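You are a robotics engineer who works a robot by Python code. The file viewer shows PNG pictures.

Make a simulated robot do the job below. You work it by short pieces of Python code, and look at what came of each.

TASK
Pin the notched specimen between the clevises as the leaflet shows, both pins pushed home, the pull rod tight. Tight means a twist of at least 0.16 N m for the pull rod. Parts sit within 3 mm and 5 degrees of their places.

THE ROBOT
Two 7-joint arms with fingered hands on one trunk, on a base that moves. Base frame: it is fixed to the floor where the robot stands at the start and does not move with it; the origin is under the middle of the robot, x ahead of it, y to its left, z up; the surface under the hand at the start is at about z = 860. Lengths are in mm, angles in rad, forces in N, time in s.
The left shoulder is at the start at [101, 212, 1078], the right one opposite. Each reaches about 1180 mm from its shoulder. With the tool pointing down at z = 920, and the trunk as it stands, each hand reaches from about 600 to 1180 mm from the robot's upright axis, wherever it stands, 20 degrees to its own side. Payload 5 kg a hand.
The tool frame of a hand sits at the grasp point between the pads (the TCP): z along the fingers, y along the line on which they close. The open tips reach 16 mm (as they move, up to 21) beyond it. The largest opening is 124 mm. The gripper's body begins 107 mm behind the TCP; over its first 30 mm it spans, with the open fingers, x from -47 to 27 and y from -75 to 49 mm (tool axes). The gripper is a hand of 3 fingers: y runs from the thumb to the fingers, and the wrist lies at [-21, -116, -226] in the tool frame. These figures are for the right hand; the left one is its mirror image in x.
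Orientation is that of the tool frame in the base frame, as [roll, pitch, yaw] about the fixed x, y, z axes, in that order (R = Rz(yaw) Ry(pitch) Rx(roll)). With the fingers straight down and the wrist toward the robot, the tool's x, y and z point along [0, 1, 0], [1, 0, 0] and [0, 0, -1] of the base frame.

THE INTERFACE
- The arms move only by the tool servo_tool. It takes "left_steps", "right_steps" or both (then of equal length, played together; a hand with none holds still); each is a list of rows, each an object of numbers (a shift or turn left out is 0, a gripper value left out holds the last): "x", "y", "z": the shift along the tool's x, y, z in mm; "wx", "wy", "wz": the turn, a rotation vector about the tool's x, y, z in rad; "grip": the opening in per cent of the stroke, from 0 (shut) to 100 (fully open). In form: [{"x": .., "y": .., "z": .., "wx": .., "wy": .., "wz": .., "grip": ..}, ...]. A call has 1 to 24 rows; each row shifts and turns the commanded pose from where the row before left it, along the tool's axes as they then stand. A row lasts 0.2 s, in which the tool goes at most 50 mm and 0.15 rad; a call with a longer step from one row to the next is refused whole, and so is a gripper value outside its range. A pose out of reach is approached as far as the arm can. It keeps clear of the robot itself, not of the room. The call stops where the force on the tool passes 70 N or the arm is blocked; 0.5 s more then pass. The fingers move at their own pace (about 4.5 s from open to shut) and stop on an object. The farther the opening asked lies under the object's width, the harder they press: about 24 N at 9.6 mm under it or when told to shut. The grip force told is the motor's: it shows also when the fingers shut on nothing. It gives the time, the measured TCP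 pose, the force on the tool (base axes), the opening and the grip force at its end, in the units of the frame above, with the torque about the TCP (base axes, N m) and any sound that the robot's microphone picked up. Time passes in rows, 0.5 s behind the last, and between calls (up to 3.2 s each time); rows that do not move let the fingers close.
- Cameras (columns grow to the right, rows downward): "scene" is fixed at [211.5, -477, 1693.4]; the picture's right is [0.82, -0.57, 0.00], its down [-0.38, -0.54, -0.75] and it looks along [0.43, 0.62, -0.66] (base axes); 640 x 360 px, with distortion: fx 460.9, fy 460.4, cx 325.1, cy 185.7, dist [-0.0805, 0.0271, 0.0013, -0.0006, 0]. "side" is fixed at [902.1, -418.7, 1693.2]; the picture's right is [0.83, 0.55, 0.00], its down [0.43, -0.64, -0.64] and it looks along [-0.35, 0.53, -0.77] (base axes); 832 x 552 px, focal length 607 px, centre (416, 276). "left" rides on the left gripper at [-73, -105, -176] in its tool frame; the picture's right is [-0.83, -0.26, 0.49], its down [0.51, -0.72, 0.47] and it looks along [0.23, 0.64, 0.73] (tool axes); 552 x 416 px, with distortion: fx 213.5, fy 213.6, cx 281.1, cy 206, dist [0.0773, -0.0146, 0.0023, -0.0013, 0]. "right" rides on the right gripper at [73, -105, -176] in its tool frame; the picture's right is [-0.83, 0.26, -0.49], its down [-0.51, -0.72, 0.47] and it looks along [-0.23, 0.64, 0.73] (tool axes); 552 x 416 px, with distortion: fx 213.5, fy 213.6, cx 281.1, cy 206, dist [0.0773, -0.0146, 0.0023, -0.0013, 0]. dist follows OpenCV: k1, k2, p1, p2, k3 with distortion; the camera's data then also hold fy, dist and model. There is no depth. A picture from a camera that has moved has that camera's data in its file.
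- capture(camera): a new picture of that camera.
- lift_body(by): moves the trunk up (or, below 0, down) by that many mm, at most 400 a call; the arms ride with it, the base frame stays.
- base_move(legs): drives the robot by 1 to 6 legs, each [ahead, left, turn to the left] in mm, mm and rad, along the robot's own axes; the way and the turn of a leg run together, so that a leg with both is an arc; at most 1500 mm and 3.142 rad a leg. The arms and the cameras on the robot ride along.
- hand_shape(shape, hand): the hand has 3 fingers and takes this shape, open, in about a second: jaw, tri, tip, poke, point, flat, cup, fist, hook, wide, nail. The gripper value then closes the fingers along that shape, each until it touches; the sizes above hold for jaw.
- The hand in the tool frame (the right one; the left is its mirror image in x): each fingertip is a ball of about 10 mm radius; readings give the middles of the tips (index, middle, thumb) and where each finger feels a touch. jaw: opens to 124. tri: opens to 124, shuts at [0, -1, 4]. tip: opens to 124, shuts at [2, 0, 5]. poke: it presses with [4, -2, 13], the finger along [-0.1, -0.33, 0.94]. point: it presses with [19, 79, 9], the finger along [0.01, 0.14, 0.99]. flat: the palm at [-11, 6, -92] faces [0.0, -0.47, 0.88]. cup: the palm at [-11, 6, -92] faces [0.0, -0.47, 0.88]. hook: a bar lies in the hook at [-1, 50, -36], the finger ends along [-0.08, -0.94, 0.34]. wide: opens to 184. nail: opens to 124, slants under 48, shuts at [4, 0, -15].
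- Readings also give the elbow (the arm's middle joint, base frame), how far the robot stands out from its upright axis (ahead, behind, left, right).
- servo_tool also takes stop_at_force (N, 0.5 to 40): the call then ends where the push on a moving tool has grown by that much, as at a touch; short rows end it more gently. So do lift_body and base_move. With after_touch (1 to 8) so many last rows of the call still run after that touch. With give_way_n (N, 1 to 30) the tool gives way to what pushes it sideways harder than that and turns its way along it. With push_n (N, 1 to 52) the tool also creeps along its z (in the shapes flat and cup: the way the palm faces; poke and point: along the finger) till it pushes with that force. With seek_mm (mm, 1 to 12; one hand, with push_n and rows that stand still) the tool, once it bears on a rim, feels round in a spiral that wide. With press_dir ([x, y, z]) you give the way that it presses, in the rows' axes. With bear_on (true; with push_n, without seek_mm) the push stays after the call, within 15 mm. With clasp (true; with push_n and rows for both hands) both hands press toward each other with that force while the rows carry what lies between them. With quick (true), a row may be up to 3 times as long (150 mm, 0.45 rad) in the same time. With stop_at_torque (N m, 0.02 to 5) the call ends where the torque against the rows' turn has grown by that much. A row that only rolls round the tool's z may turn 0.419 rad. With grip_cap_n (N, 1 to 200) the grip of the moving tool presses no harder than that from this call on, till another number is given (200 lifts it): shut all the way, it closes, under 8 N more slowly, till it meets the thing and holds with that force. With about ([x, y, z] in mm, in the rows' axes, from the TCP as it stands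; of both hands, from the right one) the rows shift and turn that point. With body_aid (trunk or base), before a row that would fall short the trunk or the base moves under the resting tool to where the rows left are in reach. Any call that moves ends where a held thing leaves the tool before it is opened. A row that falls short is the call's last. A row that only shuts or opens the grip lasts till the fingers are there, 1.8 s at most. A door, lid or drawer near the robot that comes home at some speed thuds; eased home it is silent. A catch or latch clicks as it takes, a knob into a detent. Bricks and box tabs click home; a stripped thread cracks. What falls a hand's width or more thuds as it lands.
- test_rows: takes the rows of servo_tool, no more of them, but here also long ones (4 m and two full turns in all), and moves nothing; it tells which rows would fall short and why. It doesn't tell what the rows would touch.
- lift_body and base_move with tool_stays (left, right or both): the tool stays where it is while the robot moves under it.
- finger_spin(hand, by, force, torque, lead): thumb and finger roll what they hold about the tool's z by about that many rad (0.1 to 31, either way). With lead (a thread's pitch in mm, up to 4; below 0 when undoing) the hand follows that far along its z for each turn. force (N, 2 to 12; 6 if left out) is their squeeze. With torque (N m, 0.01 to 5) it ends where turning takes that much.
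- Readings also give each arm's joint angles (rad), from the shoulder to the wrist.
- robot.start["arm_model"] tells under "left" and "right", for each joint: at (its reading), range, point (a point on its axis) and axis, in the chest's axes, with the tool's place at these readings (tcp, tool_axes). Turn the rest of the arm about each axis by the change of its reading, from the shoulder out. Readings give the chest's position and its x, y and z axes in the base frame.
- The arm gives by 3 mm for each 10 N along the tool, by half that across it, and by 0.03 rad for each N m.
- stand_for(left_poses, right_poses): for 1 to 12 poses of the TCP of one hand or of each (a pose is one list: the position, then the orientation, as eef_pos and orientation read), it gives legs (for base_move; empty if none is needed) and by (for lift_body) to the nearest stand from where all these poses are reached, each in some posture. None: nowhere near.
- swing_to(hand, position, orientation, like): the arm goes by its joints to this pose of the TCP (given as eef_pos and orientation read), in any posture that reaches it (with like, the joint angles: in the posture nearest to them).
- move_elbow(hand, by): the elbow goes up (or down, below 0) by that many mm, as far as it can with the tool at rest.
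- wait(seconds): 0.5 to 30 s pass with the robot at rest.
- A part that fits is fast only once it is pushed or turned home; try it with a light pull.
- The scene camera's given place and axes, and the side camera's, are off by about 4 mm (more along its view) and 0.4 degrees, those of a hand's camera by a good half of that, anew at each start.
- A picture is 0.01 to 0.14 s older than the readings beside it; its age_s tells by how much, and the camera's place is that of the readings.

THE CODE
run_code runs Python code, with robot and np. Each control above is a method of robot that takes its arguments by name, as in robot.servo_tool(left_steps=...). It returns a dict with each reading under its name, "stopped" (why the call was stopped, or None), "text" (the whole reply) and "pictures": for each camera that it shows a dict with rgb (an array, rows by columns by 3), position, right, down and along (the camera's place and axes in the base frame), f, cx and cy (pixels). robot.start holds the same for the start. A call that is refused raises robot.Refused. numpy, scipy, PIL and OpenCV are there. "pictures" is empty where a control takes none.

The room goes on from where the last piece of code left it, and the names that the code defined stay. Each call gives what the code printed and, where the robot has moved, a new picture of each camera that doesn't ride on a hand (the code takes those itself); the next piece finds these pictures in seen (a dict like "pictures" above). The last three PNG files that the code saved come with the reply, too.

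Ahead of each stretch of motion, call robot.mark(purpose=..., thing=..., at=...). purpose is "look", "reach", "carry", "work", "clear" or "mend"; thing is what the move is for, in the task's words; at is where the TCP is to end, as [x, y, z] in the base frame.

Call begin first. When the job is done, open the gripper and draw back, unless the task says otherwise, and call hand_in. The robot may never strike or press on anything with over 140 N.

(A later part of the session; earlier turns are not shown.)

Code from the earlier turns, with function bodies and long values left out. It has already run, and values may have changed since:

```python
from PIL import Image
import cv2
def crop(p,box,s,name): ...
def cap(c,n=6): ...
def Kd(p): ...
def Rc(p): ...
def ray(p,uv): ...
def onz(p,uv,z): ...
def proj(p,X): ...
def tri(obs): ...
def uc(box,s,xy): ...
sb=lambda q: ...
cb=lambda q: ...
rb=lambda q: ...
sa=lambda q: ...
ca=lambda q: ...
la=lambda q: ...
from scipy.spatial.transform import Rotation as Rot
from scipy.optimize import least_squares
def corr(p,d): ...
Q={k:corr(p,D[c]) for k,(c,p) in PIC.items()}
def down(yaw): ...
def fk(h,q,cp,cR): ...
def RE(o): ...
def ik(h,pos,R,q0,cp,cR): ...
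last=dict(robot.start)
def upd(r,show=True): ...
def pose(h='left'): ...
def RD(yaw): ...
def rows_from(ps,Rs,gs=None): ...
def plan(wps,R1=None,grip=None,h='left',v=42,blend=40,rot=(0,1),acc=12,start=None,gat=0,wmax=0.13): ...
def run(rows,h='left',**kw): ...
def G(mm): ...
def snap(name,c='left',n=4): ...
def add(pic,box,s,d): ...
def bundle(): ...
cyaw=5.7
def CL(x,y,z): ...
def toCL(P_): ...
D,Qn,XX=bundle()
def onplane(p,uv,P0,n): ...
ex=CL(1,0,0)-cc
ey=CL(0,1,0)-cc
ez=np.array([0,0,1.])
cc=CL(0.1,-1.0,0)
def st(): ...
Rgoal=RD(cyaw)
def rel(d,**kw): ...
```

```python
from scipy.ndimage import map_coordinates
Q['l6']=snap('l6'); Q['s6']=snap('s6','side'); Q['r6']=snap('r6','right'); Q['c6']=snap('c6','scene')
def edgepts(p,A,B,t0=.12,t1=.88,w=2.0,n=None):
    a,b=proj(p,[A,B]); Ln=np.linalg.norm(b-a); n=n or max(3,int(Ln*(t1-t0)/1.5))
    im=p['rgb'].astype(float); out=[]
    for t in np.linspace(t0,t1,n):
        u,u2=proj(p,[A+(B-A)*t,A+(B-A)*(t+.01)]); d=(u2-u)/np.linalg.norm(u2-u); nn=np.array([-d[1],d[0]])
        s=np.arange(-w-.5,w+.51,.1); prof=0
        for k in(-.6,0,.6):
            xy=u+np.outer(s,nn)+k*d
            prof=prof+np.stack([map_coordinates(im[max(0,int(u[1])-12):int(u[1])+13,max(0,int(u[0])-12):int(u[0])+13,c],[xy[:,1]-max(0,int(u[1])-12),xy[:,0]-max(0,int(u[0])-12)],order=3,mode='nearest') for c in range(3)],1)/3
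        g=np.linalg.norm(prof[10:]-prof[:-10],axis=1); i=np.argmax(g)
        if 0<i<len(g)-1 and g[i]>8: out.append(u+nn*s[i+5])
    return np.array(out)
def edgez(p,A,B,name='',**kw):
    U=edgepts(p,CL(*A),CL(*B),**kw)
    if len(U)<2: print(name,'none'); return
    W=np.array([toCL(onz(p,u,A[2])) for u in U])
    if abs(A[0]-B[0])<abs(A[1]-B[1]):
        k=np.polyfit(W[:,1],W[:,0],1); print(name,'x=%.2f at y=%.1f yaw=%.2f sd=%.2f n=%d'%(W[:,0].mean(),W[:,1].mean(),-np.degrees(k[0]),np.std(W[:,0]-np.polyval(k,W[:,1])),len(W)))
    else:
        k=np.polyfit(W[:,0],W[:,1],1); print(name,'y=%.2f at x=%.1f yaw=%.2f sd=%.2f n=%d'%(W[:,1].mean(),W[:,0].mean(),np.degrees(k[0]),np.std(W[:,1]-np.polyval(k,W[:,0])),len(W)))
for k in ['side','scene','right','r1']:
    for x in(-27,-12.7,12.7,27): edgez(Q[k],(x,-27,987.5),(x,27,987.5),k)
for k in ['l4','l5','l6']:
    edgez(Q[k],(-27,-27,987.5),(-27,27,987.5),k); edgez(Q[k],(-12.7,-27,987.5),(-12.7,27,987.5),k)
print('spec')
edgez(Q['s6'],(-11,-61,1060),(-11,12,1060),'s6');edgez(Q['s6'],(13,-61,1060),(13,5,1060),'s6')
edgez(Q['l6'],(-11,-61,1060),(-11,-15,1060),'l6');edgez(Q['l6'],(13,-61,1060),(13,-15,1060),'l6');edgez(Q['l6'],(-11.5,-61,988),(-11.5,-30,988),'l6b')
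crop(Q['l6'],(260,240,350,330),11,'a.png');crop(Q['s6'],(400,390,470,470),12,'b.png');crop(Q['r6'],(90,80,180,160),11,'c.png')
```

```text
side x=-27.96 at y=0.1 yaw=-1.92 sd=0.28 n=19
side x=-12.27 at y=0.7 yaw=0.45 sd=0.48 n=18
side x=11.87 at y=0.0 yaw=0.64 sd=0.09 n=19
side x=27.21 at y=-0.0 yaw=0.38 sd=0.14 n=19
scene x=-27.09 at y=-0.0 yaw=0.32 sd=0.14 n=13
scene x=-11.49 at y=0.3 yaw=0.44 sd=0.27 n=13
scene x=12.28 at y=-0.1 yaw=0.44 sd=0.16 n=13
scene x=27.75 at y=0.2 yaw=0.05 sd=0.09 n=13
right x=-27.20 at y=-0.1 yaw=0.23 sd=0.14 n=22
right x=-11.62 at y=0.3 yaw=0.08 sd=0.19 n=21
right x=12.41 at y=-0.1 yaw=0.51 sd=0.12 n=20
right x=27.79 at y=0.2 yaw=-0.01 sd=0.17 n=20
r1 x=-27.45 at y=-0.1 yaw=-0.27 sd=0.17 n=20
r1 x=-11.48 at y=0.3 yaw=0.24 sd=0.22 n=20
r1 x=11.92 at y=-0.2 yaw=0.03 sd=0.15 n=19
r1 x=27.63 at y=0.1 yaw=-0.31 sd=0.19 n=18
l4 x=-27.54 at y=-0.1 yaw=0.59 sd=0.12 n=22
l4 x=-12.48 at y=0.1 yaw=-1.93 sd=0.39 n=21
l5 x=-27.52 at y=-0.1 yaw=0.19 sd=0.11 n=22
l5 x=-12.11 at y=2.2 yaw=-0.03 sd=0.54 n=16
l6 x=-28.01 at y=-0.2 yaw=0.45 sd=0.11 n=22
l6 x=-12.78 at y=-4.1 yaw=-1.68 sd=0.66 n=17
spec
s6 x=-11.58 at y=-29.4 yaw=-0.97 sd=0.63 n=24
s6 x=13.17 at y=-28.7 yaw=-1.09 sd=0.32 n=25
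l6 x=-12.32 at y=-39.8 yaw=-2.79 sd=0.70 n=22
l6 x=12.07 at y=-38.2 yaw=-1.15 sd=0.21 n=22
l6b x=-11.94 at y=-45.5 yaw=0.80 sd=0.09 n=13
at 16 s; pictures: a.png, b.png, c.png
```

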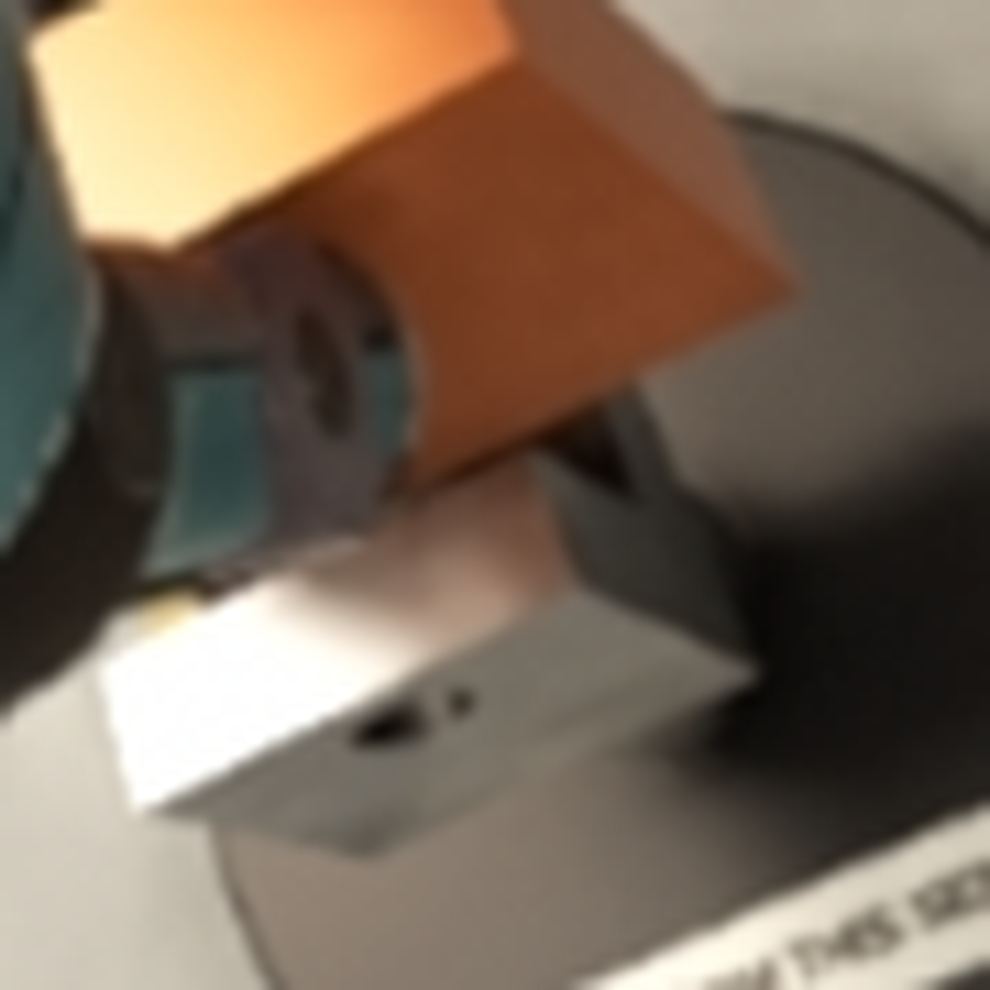

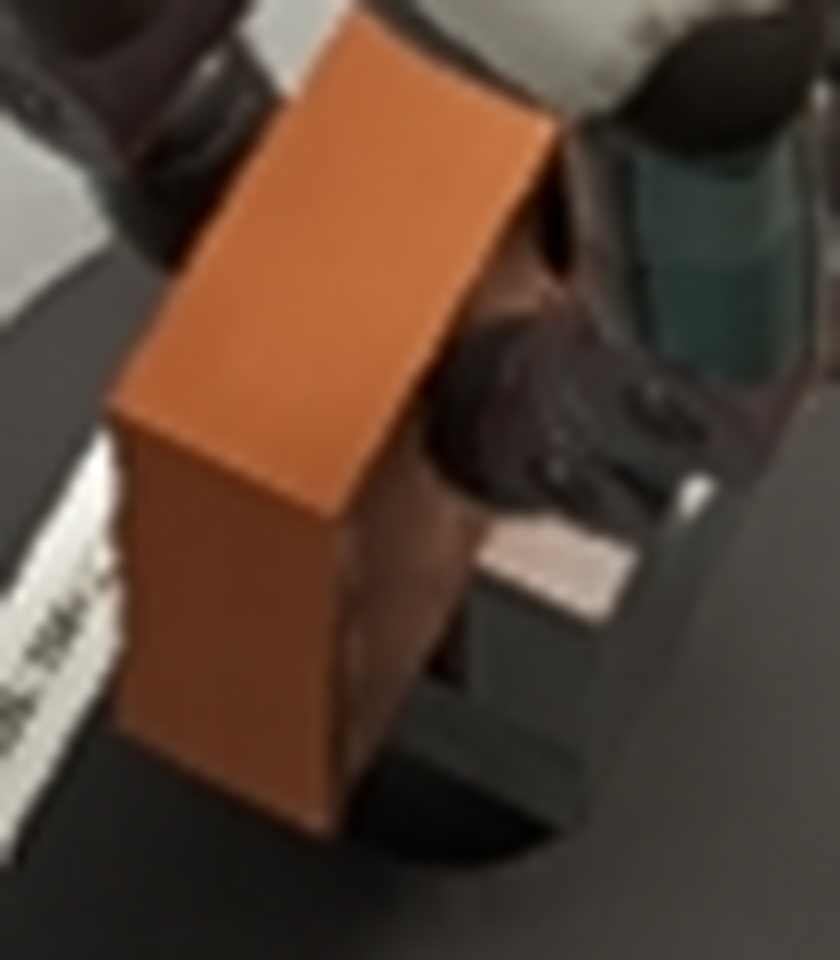

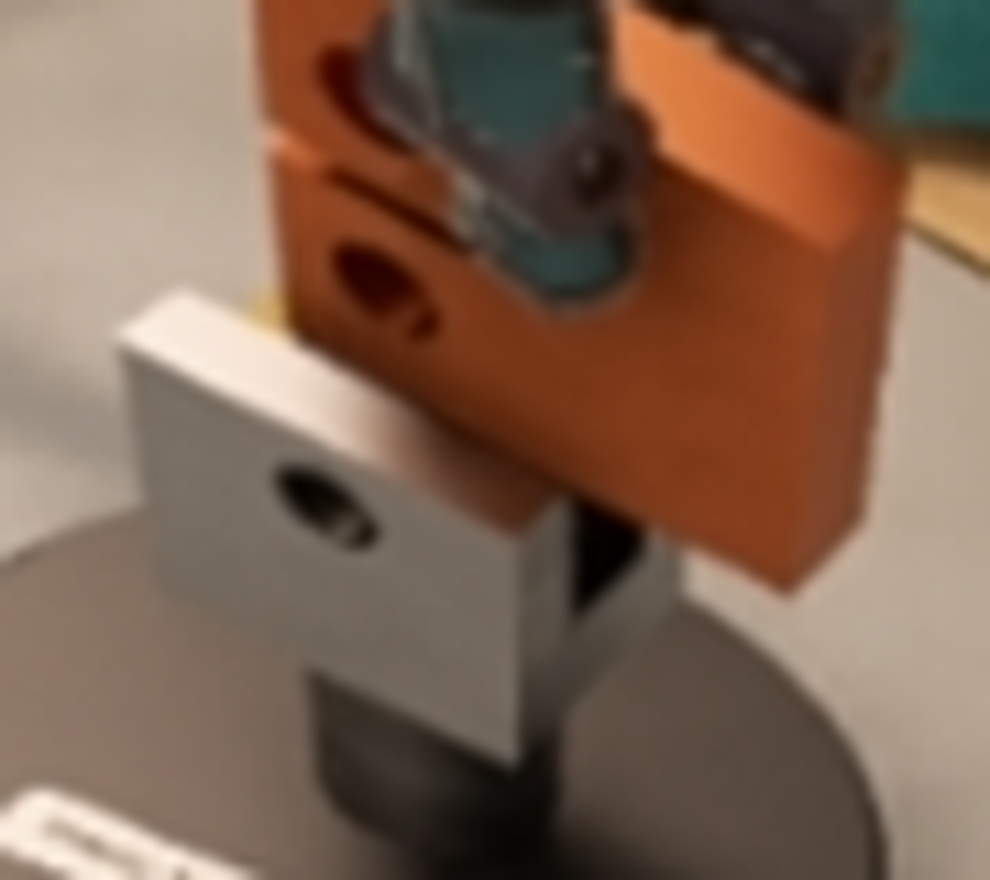

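```python
p,R=pose()
R1=Rot.from_rotvec(ez*np.radians(1.2)).as_matrix()@R
p1=p-0.7*ex+0.5*ez
rows=rows_from([p,p1,p1],[R,R1,R1])+plan([p1-36*ez],R1,start=(p1,R1),v=4,acc=1)
r=run(rows,stop_at_force=5); st()
```

```text
stop: None | t 19.3 pos [728.1, -134.8, 1016.1] ori [3.141, -0.003, 1.693] F [-1.4, 0.8, -6.5] T [-0.01, -0.01, -0.01] open 19.3 gf 23.8
    left_touch [[-7.8, 11.8, 4.9], [16.4, 12.9, 4.8], [0.1, -11.6, 2.4]]
    left joints allow a turn about the tool's z of [2.618, -1.92]
  local [  -0.99  -31.07 1016.1 ] rot err [ 0.17 -0.01  1.3 ]
at 19 s; pictures: scene, side
```

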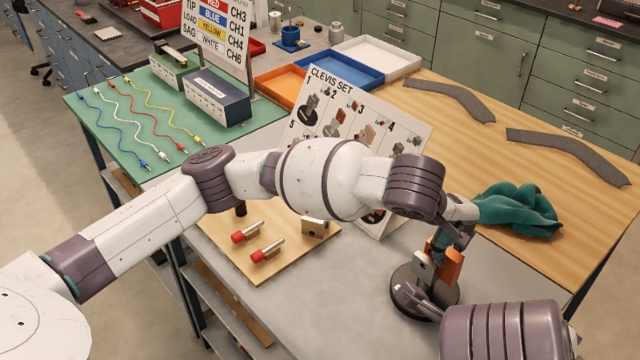

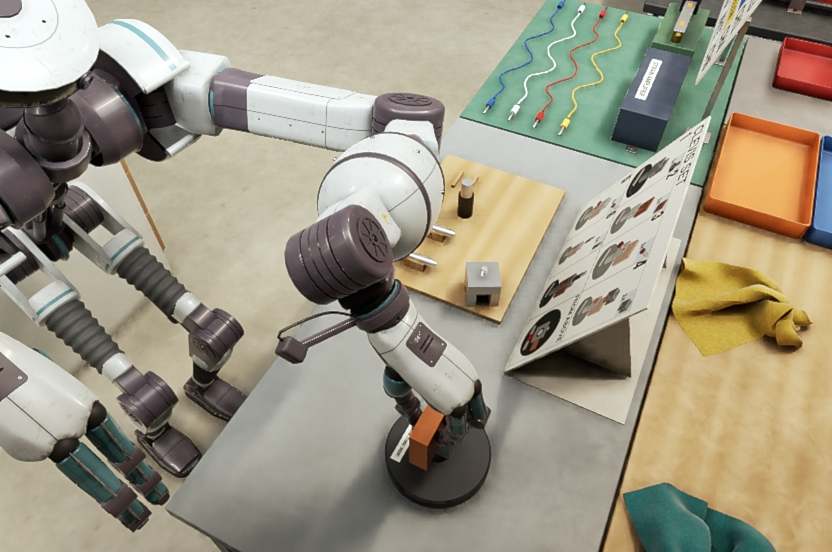

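```python
r=run(rel([0,4,0],v=1,acc=1)+[{},{}],stop_at_force=6); st()
def look3(tag,lb=(230,180,380,330),sb_=(380,350,500,480),rb_=(70,60,180,170),cb_=None):
    for c,k in [('left','l'),('side','s'),('right','r'),('scene','c')]: Q[k+tag]=snap(k+tag,c)
    if cb_: crop(Q['c'+tag],cb_,10,'a.png')
    else: crop(Q['l'+tag],lb,7,'a.png')
    crop(Q['s'+tag],sb_,8,'b.png');crop(Q['r'+tag],rb_,9,'c.png')
look3('7')
edgez(Q['s7'],(-12,-60,1026.4),(12,-60,1026.4),'s7 back'); edgez(Q['l7'],(-12,-60,1026.4),(12,-60,1026.4),'l7 back'); edgez(Q['s7'],(-12,-60,954.4),(12,-60,954.4),'s7 back bottom')
edgez(Q['l7'],(-27,27,987.5),(-12.5,27,987.5),'l7 cheek end')
```

```text
stop: stopped in row 7 (left hand): the force on the tool changed by as much as was asked; the commanded pose now lies on the row's line, as far along as the tool got | t 21.2 pos [726.3, -132.2, 1016.2] ori [-3.139, 0.0, 1.685] F [1.5, -1.9, -7.0] T [0.01, -0.04, -0.04] open 19.3 gf 24.1
    left_mean force [1.6, -5.65, -4.81]
    left_touch [[-8.0, 12.4, 5.5], [16.0, 12.4, 4.5], [-0.2, -12.2, 3.5]]
    right_mean force [0.33, 0.3, -0.02]
    left joints allow a turn about the tool's z of [2.618, -1.92]
    stopped in row 7 (left hand) the force on the tool changed by as much as was asked; the commanded pose now lies on the row's line, as far along as the tool got
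  local [  -2.52  -28.3  1016.2 ] rot err [-0.02  0.15  0.84]
s7 back y=-59.23 at x=-0.0 yaw=0.25 sd=0.05 n=10
l7 back y=-59.63 at x=-0.6 yaw=-4.18 sd=0.60 n=9
s7 back bottom y=-60.16 at x=0.0 yaw=0.66 sd=0.05 n=9
l7 cheek end y=25.99 at x=-20.0 yaw=-12.45 sd=0.00 n=2
at 21 s; pictures: scene, side, a.png, b.png, c.png
```

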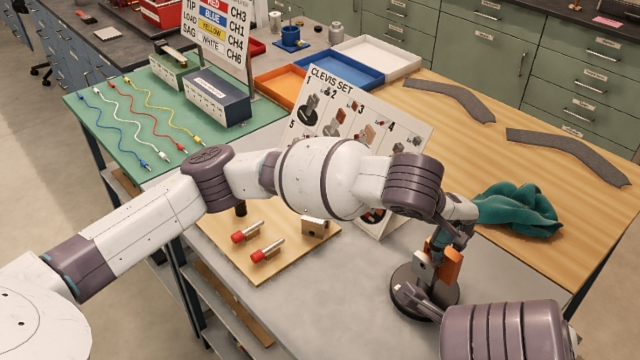

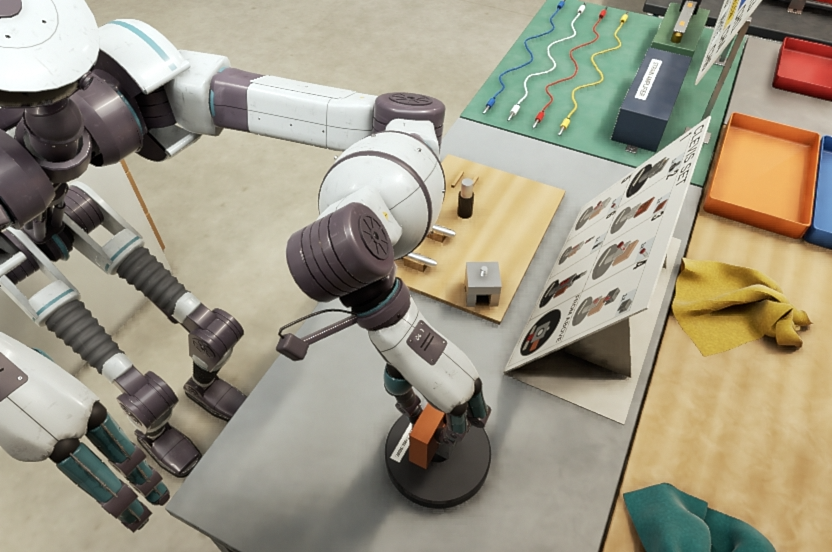

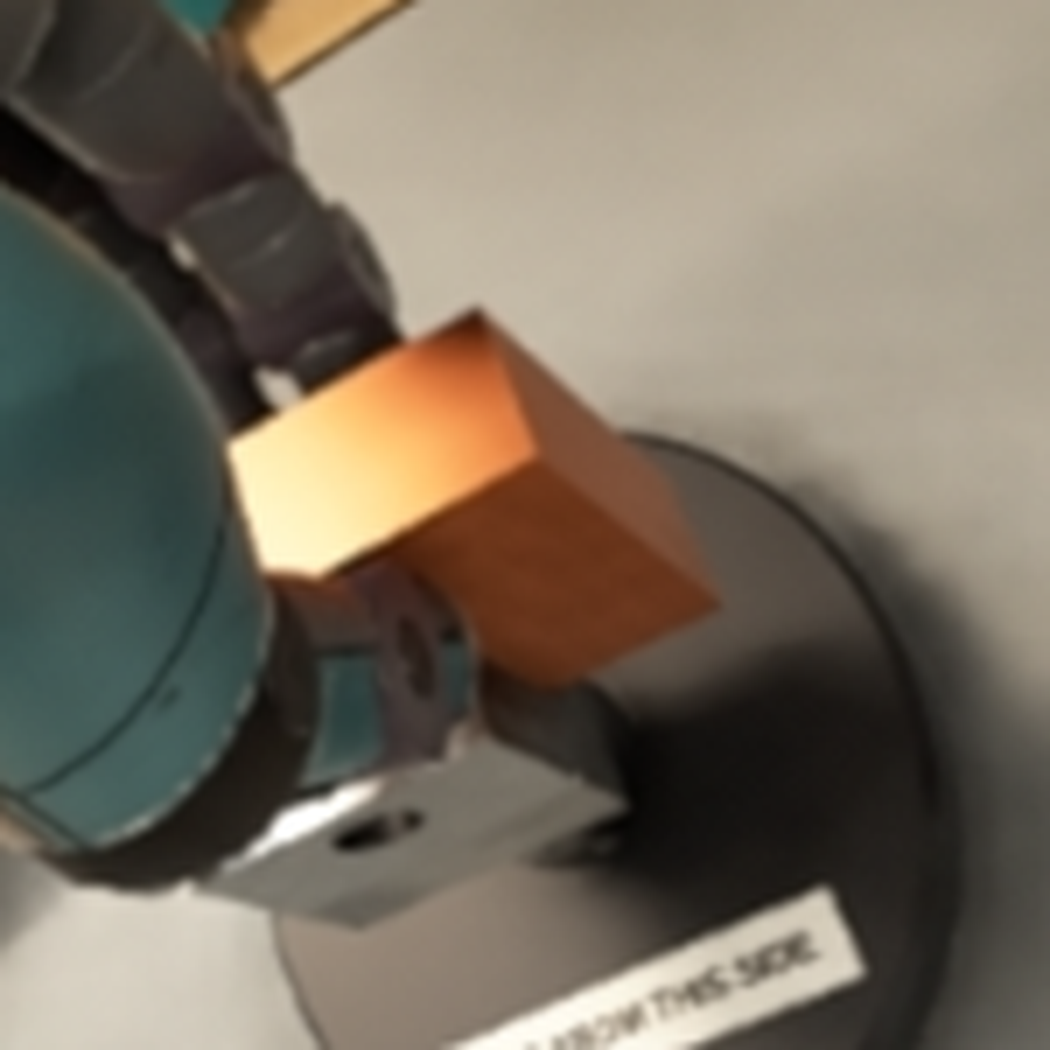

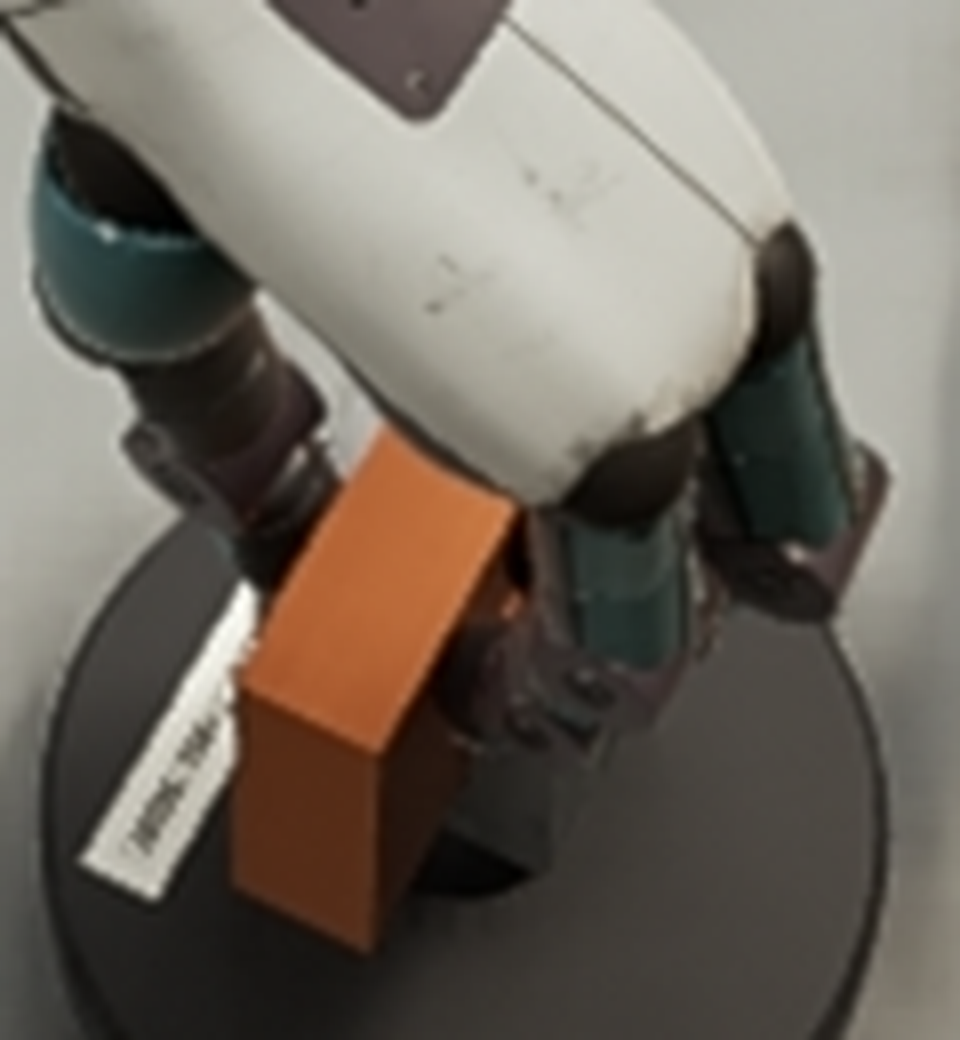

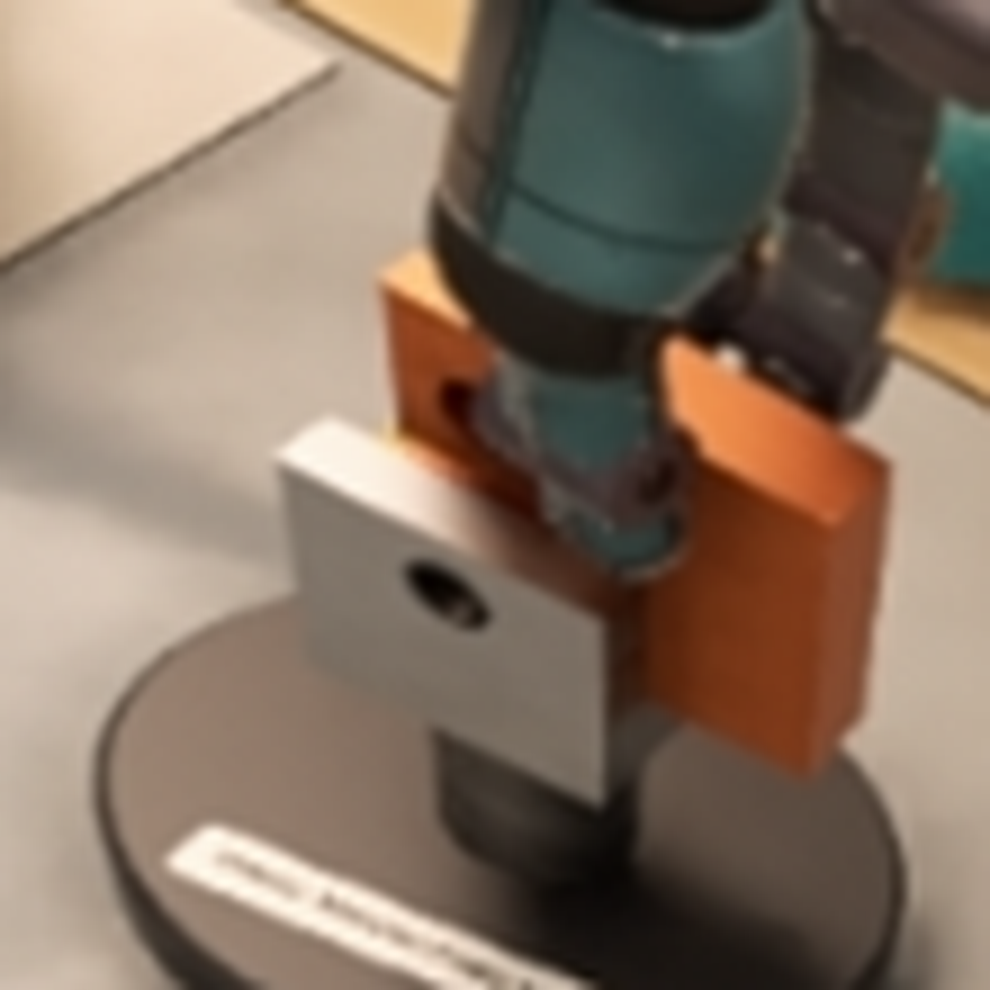

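```python
from scipy.spatial import ConvexHull
def axis_of(yaw,pit): return np.array([np.cos(yaw)*np.cos(pit),np.sin(yaw)*np.cos(pit),np.sin(pit)])
def circ(c,a,r,n=40):
    u=np.cross(a,[0,0,1.]) if abs(a[2])<.9 else np.cross(a,[1.,0,0]); u/=np.linalg.norm(u); v=np.cross(a,u); t=np.linspace(0,2*np.pi,n,endpoint=False)
    return c+r*(np.outer(np.cos(t),u)+np.outer(np.sin(t),v))
def hull(p,c,a,prof):
    U=proj(p,np.vstack([circ(c+a*s,a,r) for s,r in prof])); H=ConvexHull(U); return U[H.vertices],H.equations
def sd(eq,U): return np.max(U@eq[:,:2].T+eq[:,2],1)
def redcont(p,c,rad=35,s=6):
    u=proj(p,c)[0]; x0,y0=max(0,int(u[0])-rad),max(0,int(u[1])-rad)
    im=cv2.resize(p['rgb'][y0:int(u[1])+rad,x0:int(u[0])+rad].astype(np.float32),None,fx=s,fy=s,interpolation=cv2.INTER_CUBIC)
    m=((im[...,1]/(im[...,0]+1)<0.58)&(im[...,0]>50)&(im[...,2]>0.6*im[...,1])).astype(np.uint8)
    cs,_=cv2.findContours(m,cv2.RETR_EXTERNAL,cv2.CHAIN_APPROX_NONE); cn=max(cs,key=cv2.contourArea)[::4,0,:]
    cn=cn[(cn[:,0]>3)&(cn[:,1]>3)&(cn[:,0]<m.shape[1]-4)&(cn[:,1]<m.shape[0]-4)]
    return (cn+.5)/s-.5+[x0,y0]
def overlay(p,box,s,polys=(),pts=()):
    im=np.array(Image.fromarray(p['rgb']).crop(box).resize((int((box[2]-box[0])*s),int((box[3]-box[1])*s)),Image.LANCZOS))
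    for U in polys: cv2.polylines(im,[np.round(((U+.5-box[:2])*s-.5)*16).astype(np.int32)],True,(0,255,255),1,cv2.LINE_AA,4)
    for u in pts: cv2.circle(im,tuple(int(v) for v in np.round((u+.5-box[:2])*s)),2,(0,0,255),-1)
    return im
def tile(ims,name,nc=2):
    h=max(i.shape[0] for i in ims);w=max(i.shape[1] for i in ims);nr=-(-len(ims)//nc)
    o=np.zeros((h*nr,w*nc,3),np.uint8)
    for k,i in enumerate(ims): o[k//nc*h:k//nc*h+i.shape[0],k%nc*w:k%nc*w+i.shape[1]]=i
    Image.fromarray(o).save(name)
def boxat(p,X,r): u=proj(p,X)[0].round().astype(int); return (int(u[0]-r),int(u[1]-r),int(u[0]+r),int(u[1]+r))
PIN={}
for nm,c0,ks in [('A',[464,248,895],['left','l1','l2','l3','side','scene']),('B',[474,169,895],['left','l1','l2','side','scene'])]:
    cs={k:redcont(Q[k],np.array(c0)-[16,2,0]) for k in ks}
    def f(x): return np.concatenate([sd(hull(Q[k],x[:3],axis_of(np.radians(7.4),0),[(0,x[3]),(-x[4],x[3])])[1],cs[k]) for k in ks])
    s=least_squares(f,np.r_[c0,12,32],loss='soft_l1',f_scale=.3); print(nm,s.x,np.std(s.fun)); PIN[nm]=s.x
    a=axis_of(np.radians(7.4),0)
    tile([overlay(Q[k],boxat(Q[k],s.x[:3]+15*a,45),7,[hull(Q[k],s.x[:3],a,[(0,s.x[3]),(-s.x[4],s.x[3])])[0],hull(Q[k],s.x[:3],a,[(0,7),(58,7),(68,4)])[0]]) for k in ['left','l2','side','scene']],nm+'.png')
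```

```text
A [469.381 248.364 890.586  12.055  24.342] 7.926483077741061
B [478.744 169.229 892.341  11.774  24.132] 0.9817568959524682
at 21 s; pictures: A.png, B.png
```

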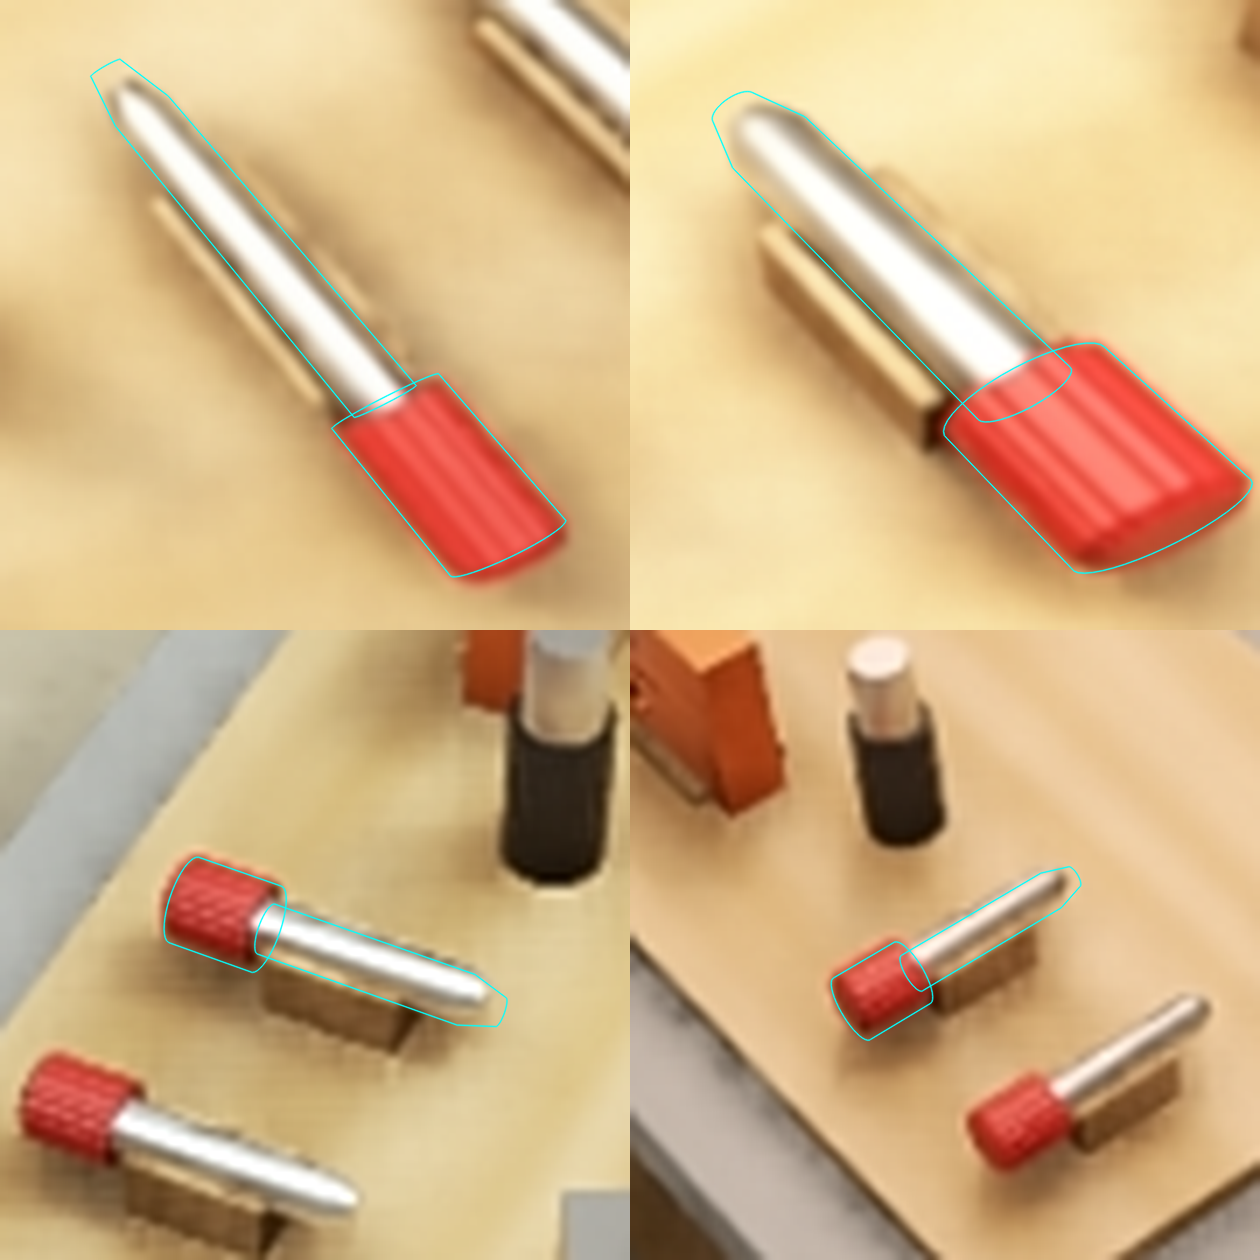

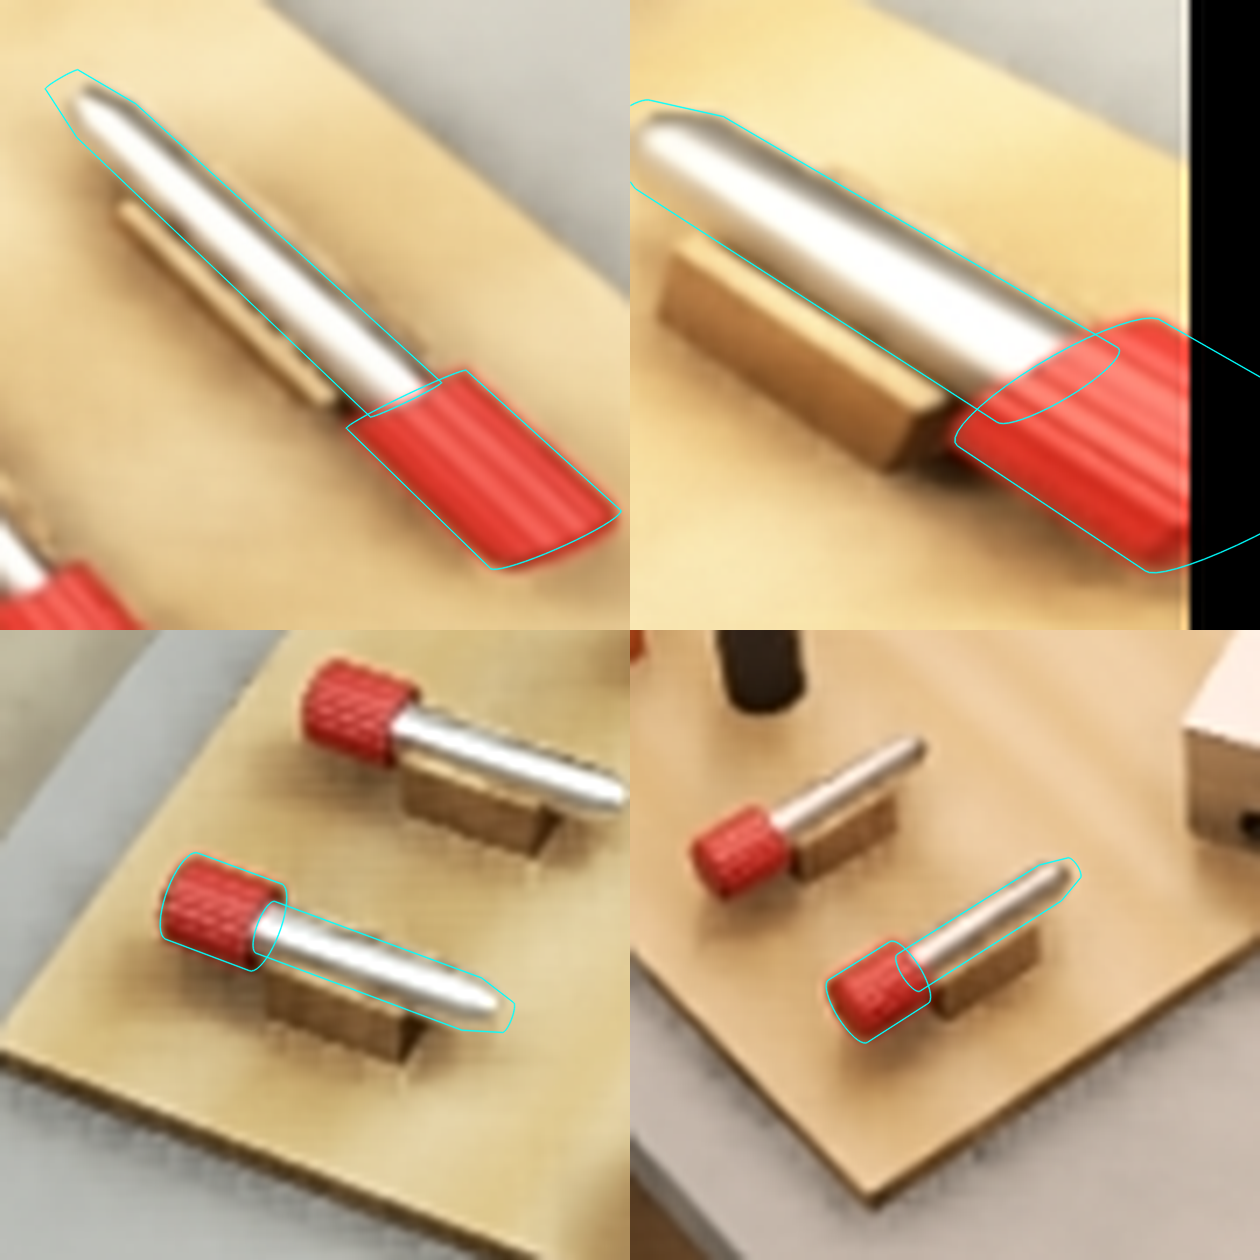

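```python
def RP(yaw,tilt):
    a=np.radians(yaw); y=np.array([-np.sin(a),np.cos(a),0])
    return Rot.from_rotvec(-y*np.radians(tilt)).as_matrix()@RD(yaw-90)
print(RP(0,20))
cp=np.array(last['chest position']);cR=np.array(last['chest axes']).T
for tilt in (0,15,25,35):
    q=np.array(last['left_joint angles']); print(tilt)
    for pp in [[465,167,1000],[465,167,897],[455,247,897],CL(-120,0,978),CL(-42,0,978),CL(-42,0,1011)]:
        q,e,mg=ik('left',np.array(pp),RP(7,tilt),q,cp,cR); print(np.round(pp),q.round(2),round(e,1),round(mg,2),fk('left',q,cp,cR)[2][3].round(),fk('left',q,cp,cR)[2][5].round())
```

```text
[[ 0.94  -0.     0.342]
 [ 0.    -1.    -0.   ]
 [ 0.342  0.    -0.94 ]]
0
[ 465  167 1000] [ 2.02  1.23 -1.01  2.03  2.06 -1.41 -0.61] 0.0 0.48 [ 161.  554. 1062.] [ 472.  285. 1226.]
[465 167 897] [ 1.82  1.27 -1.02  2.08  1.96 -1.27 -0.69] 0.0 0.44 [ 138.  561. 1031.] [ 472.  285. 1123.]
[455 247 897] [ 1.7   1.39 -0.91  2.02  2.05 -1.32 -0.87] 0.0 0.49 [  82.  579. 1043.] [ 462.  365. 1123.]
[ 607. -116.  978.] [ 2.13  0.59 -1.2   1.7   1.77 -1.3  -0.36] 0.0 0.71 [ 387.  354. 1059.] [ 614.    2. 1204.]
[ 684. -108.  978.] [ 2.15  0.51 -1.21  1.45  1.8  -1.33 -0.52] 0.0 0.68 [ 406.  320. 1067.] [ 691.   10. 1204.]
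[ 684. -108. 1011.] [ 2.2   0.5  -1.2   1.43  1.83 -1.36 -0.51] 0.0 0.65 [ 408.  315. 1086.] [ 691.   10. 1237.]
15
[ 465  167 1000] [ 1.91  1.31 -0.88  2.18  1.91 -1.27 -0.66] 0.0 0.34 [ 123.  568. 1057.] [ 413.  277. 1223.]
[465 167 897] [ 1.7   1.36 -0.91  2.23  1.79 -1.1  -0.73] 0.0 0.29 [  96.  575. 1036.] [ 413.  277. 1120.]
[455 247 897] [ 1.55  1.51 -0.8   2.16  1.95 -1.08 -0.97] 0.0 0.35 [  30.  589. 1067.] [ 403.  357. 1120.]
[ 607. -116.  978.] [ 2.11  0.64 -1.17  1.87  1.52 -1.23 -0.32] 0.0 0.65 [ 376.  371. 1051.] [ 555.   -5. 1201.]
[ 684. -108.  978.] [ 2.12  0.57 -1.18  1.64  1.56 -1.23 -0.49] 0.0 0.78 [ 393.  344. 1054.] [ 633.    2. 1201.]
[ 684. -108. 1011.] [ 2.16  0.56 -1.17  1.62  1.59 -1.26 -0.49] 0.0 0.75 [ 396.  340. 1072.] [ 633.    2. 1234.]
25
[ 465  167 1000] [ 1.86  1.37 -0.84  2.27  1.8  -1.15 -0.69] 0.0 0.24 [  92.  577. 1060.] [ 375.  273. 1213.]
[465 167 897] [ 1.66  1.43 -0.9   2.32  1.66 -0.95 -0.75] 0.0 0.19 [  65.  583. 1048.] [ 375.  273. 1110.]
[455 247 897] [ 1.67  1.61 -0.97  2.25  1.88 -0.89 -1.03] 0.0 0.26 [  -7.  592. 1090.] [ 365.  353. 1110.]
[ 607. -116.  978.] [ 2.09  0.66 -1.18  1.97  1.35 -1.19 -0.29] 0.0 0.54 [ 369.  382. 1046.] [ 517.  -10. 1191.]
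[ 684. -108.  978.] [ 2.08  0.6  -1.16  1.76  1.39 -1.17 -0.47] 0.0 0.75 [ 384.  357. 1041.] [ 595.   -2. 1191.]
[ 684. -108. 1011.] [ 2.12  0.59 -1.14  1.74  1.42 -1.21 -0.47] 0.0 0.77 [ 388.  353. 1058.] [ 595.   -2. 1224.]
35
[ 465  167 1000] [ 1.88  1.46 -0.9   2.37  1.68 -0.98 -0.72] 0.0 0.15 [  56.  585. 1074.] [ 340.  268. 1197.]
[465 167 897] [ 1.69  1.51 -1.    2.41  1.49 -0.78 -0.73] 0.0 0.11 [  35.  588. 1066.] [ 340.  268. 1094.]
[455 247 897] [ 1.73  1.68 -1.08  2.34  1.78 -0.7  -1.07] 0.0 0.18 [ -40.  592. 1104.] [ 330.  348. 1094.]
[ 607. -116.  978.] [ 2.06  0.68 -1.18  2.07  1.15 -1.16 -0.26] 0.0 0.44 [ 363.  389. 1036.] [ 481.  -14. 1175.]
[ 684. -108.  978.] [ 2.04  0.63 -1.15  1.87  1.2  -1.13 -0.44] 0.0 0.65 [ 376.  368. 1025.] [ 559.   -7. 1175.]
[ 684. -108. 1011.] [ 2.08  0.61 -1.12  1.85  1.23 -1.16 -0.45] 0.0 0.66 [ 381.  363. 1041.] [ 559.   -7. 1208.]
at 21 s; pictures: none, as the robot has not moved
```

```python
p,R=pose()
robot.mark(purpose='clear',thing='notched specimen',at=(p+[0,0,65]).tolist())
r=run([{'z':1.0},{'z':1.0},{'grip':G(46)}]); st()
look3('8')
edgez(Q['s8'],(-12,-60,1026.4),(12,-60,1026.4),'back');  edgez(Q['s8'],(-12,-60,954.4),(12,-60,954.4),'back bottom')
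```

```text
stop: None | t 23.9 pos [726.4, -132.3, 1013.1] ori [3.141, -0.001, 1.687] F [0.6, 0.8, 0.1] T [0.03, -0.01, 0.0] open 46.2 gf 0.0
    left joints allow a turn about the tool's z of [2.618, -1.92]
  local [  -2.43  -28.41 1013.1 ] rot err [ 0.06 -0.03  0.96]
back y=-60.20 at x=0.0 yaw=1.02 sd=0.07 n=10
back bottom y=-60.23 at x=0.0 yaw=-0.05 sd=0.05 n=9
at 24 s; pictures: scene, side, a.png, b.png, c.png
```

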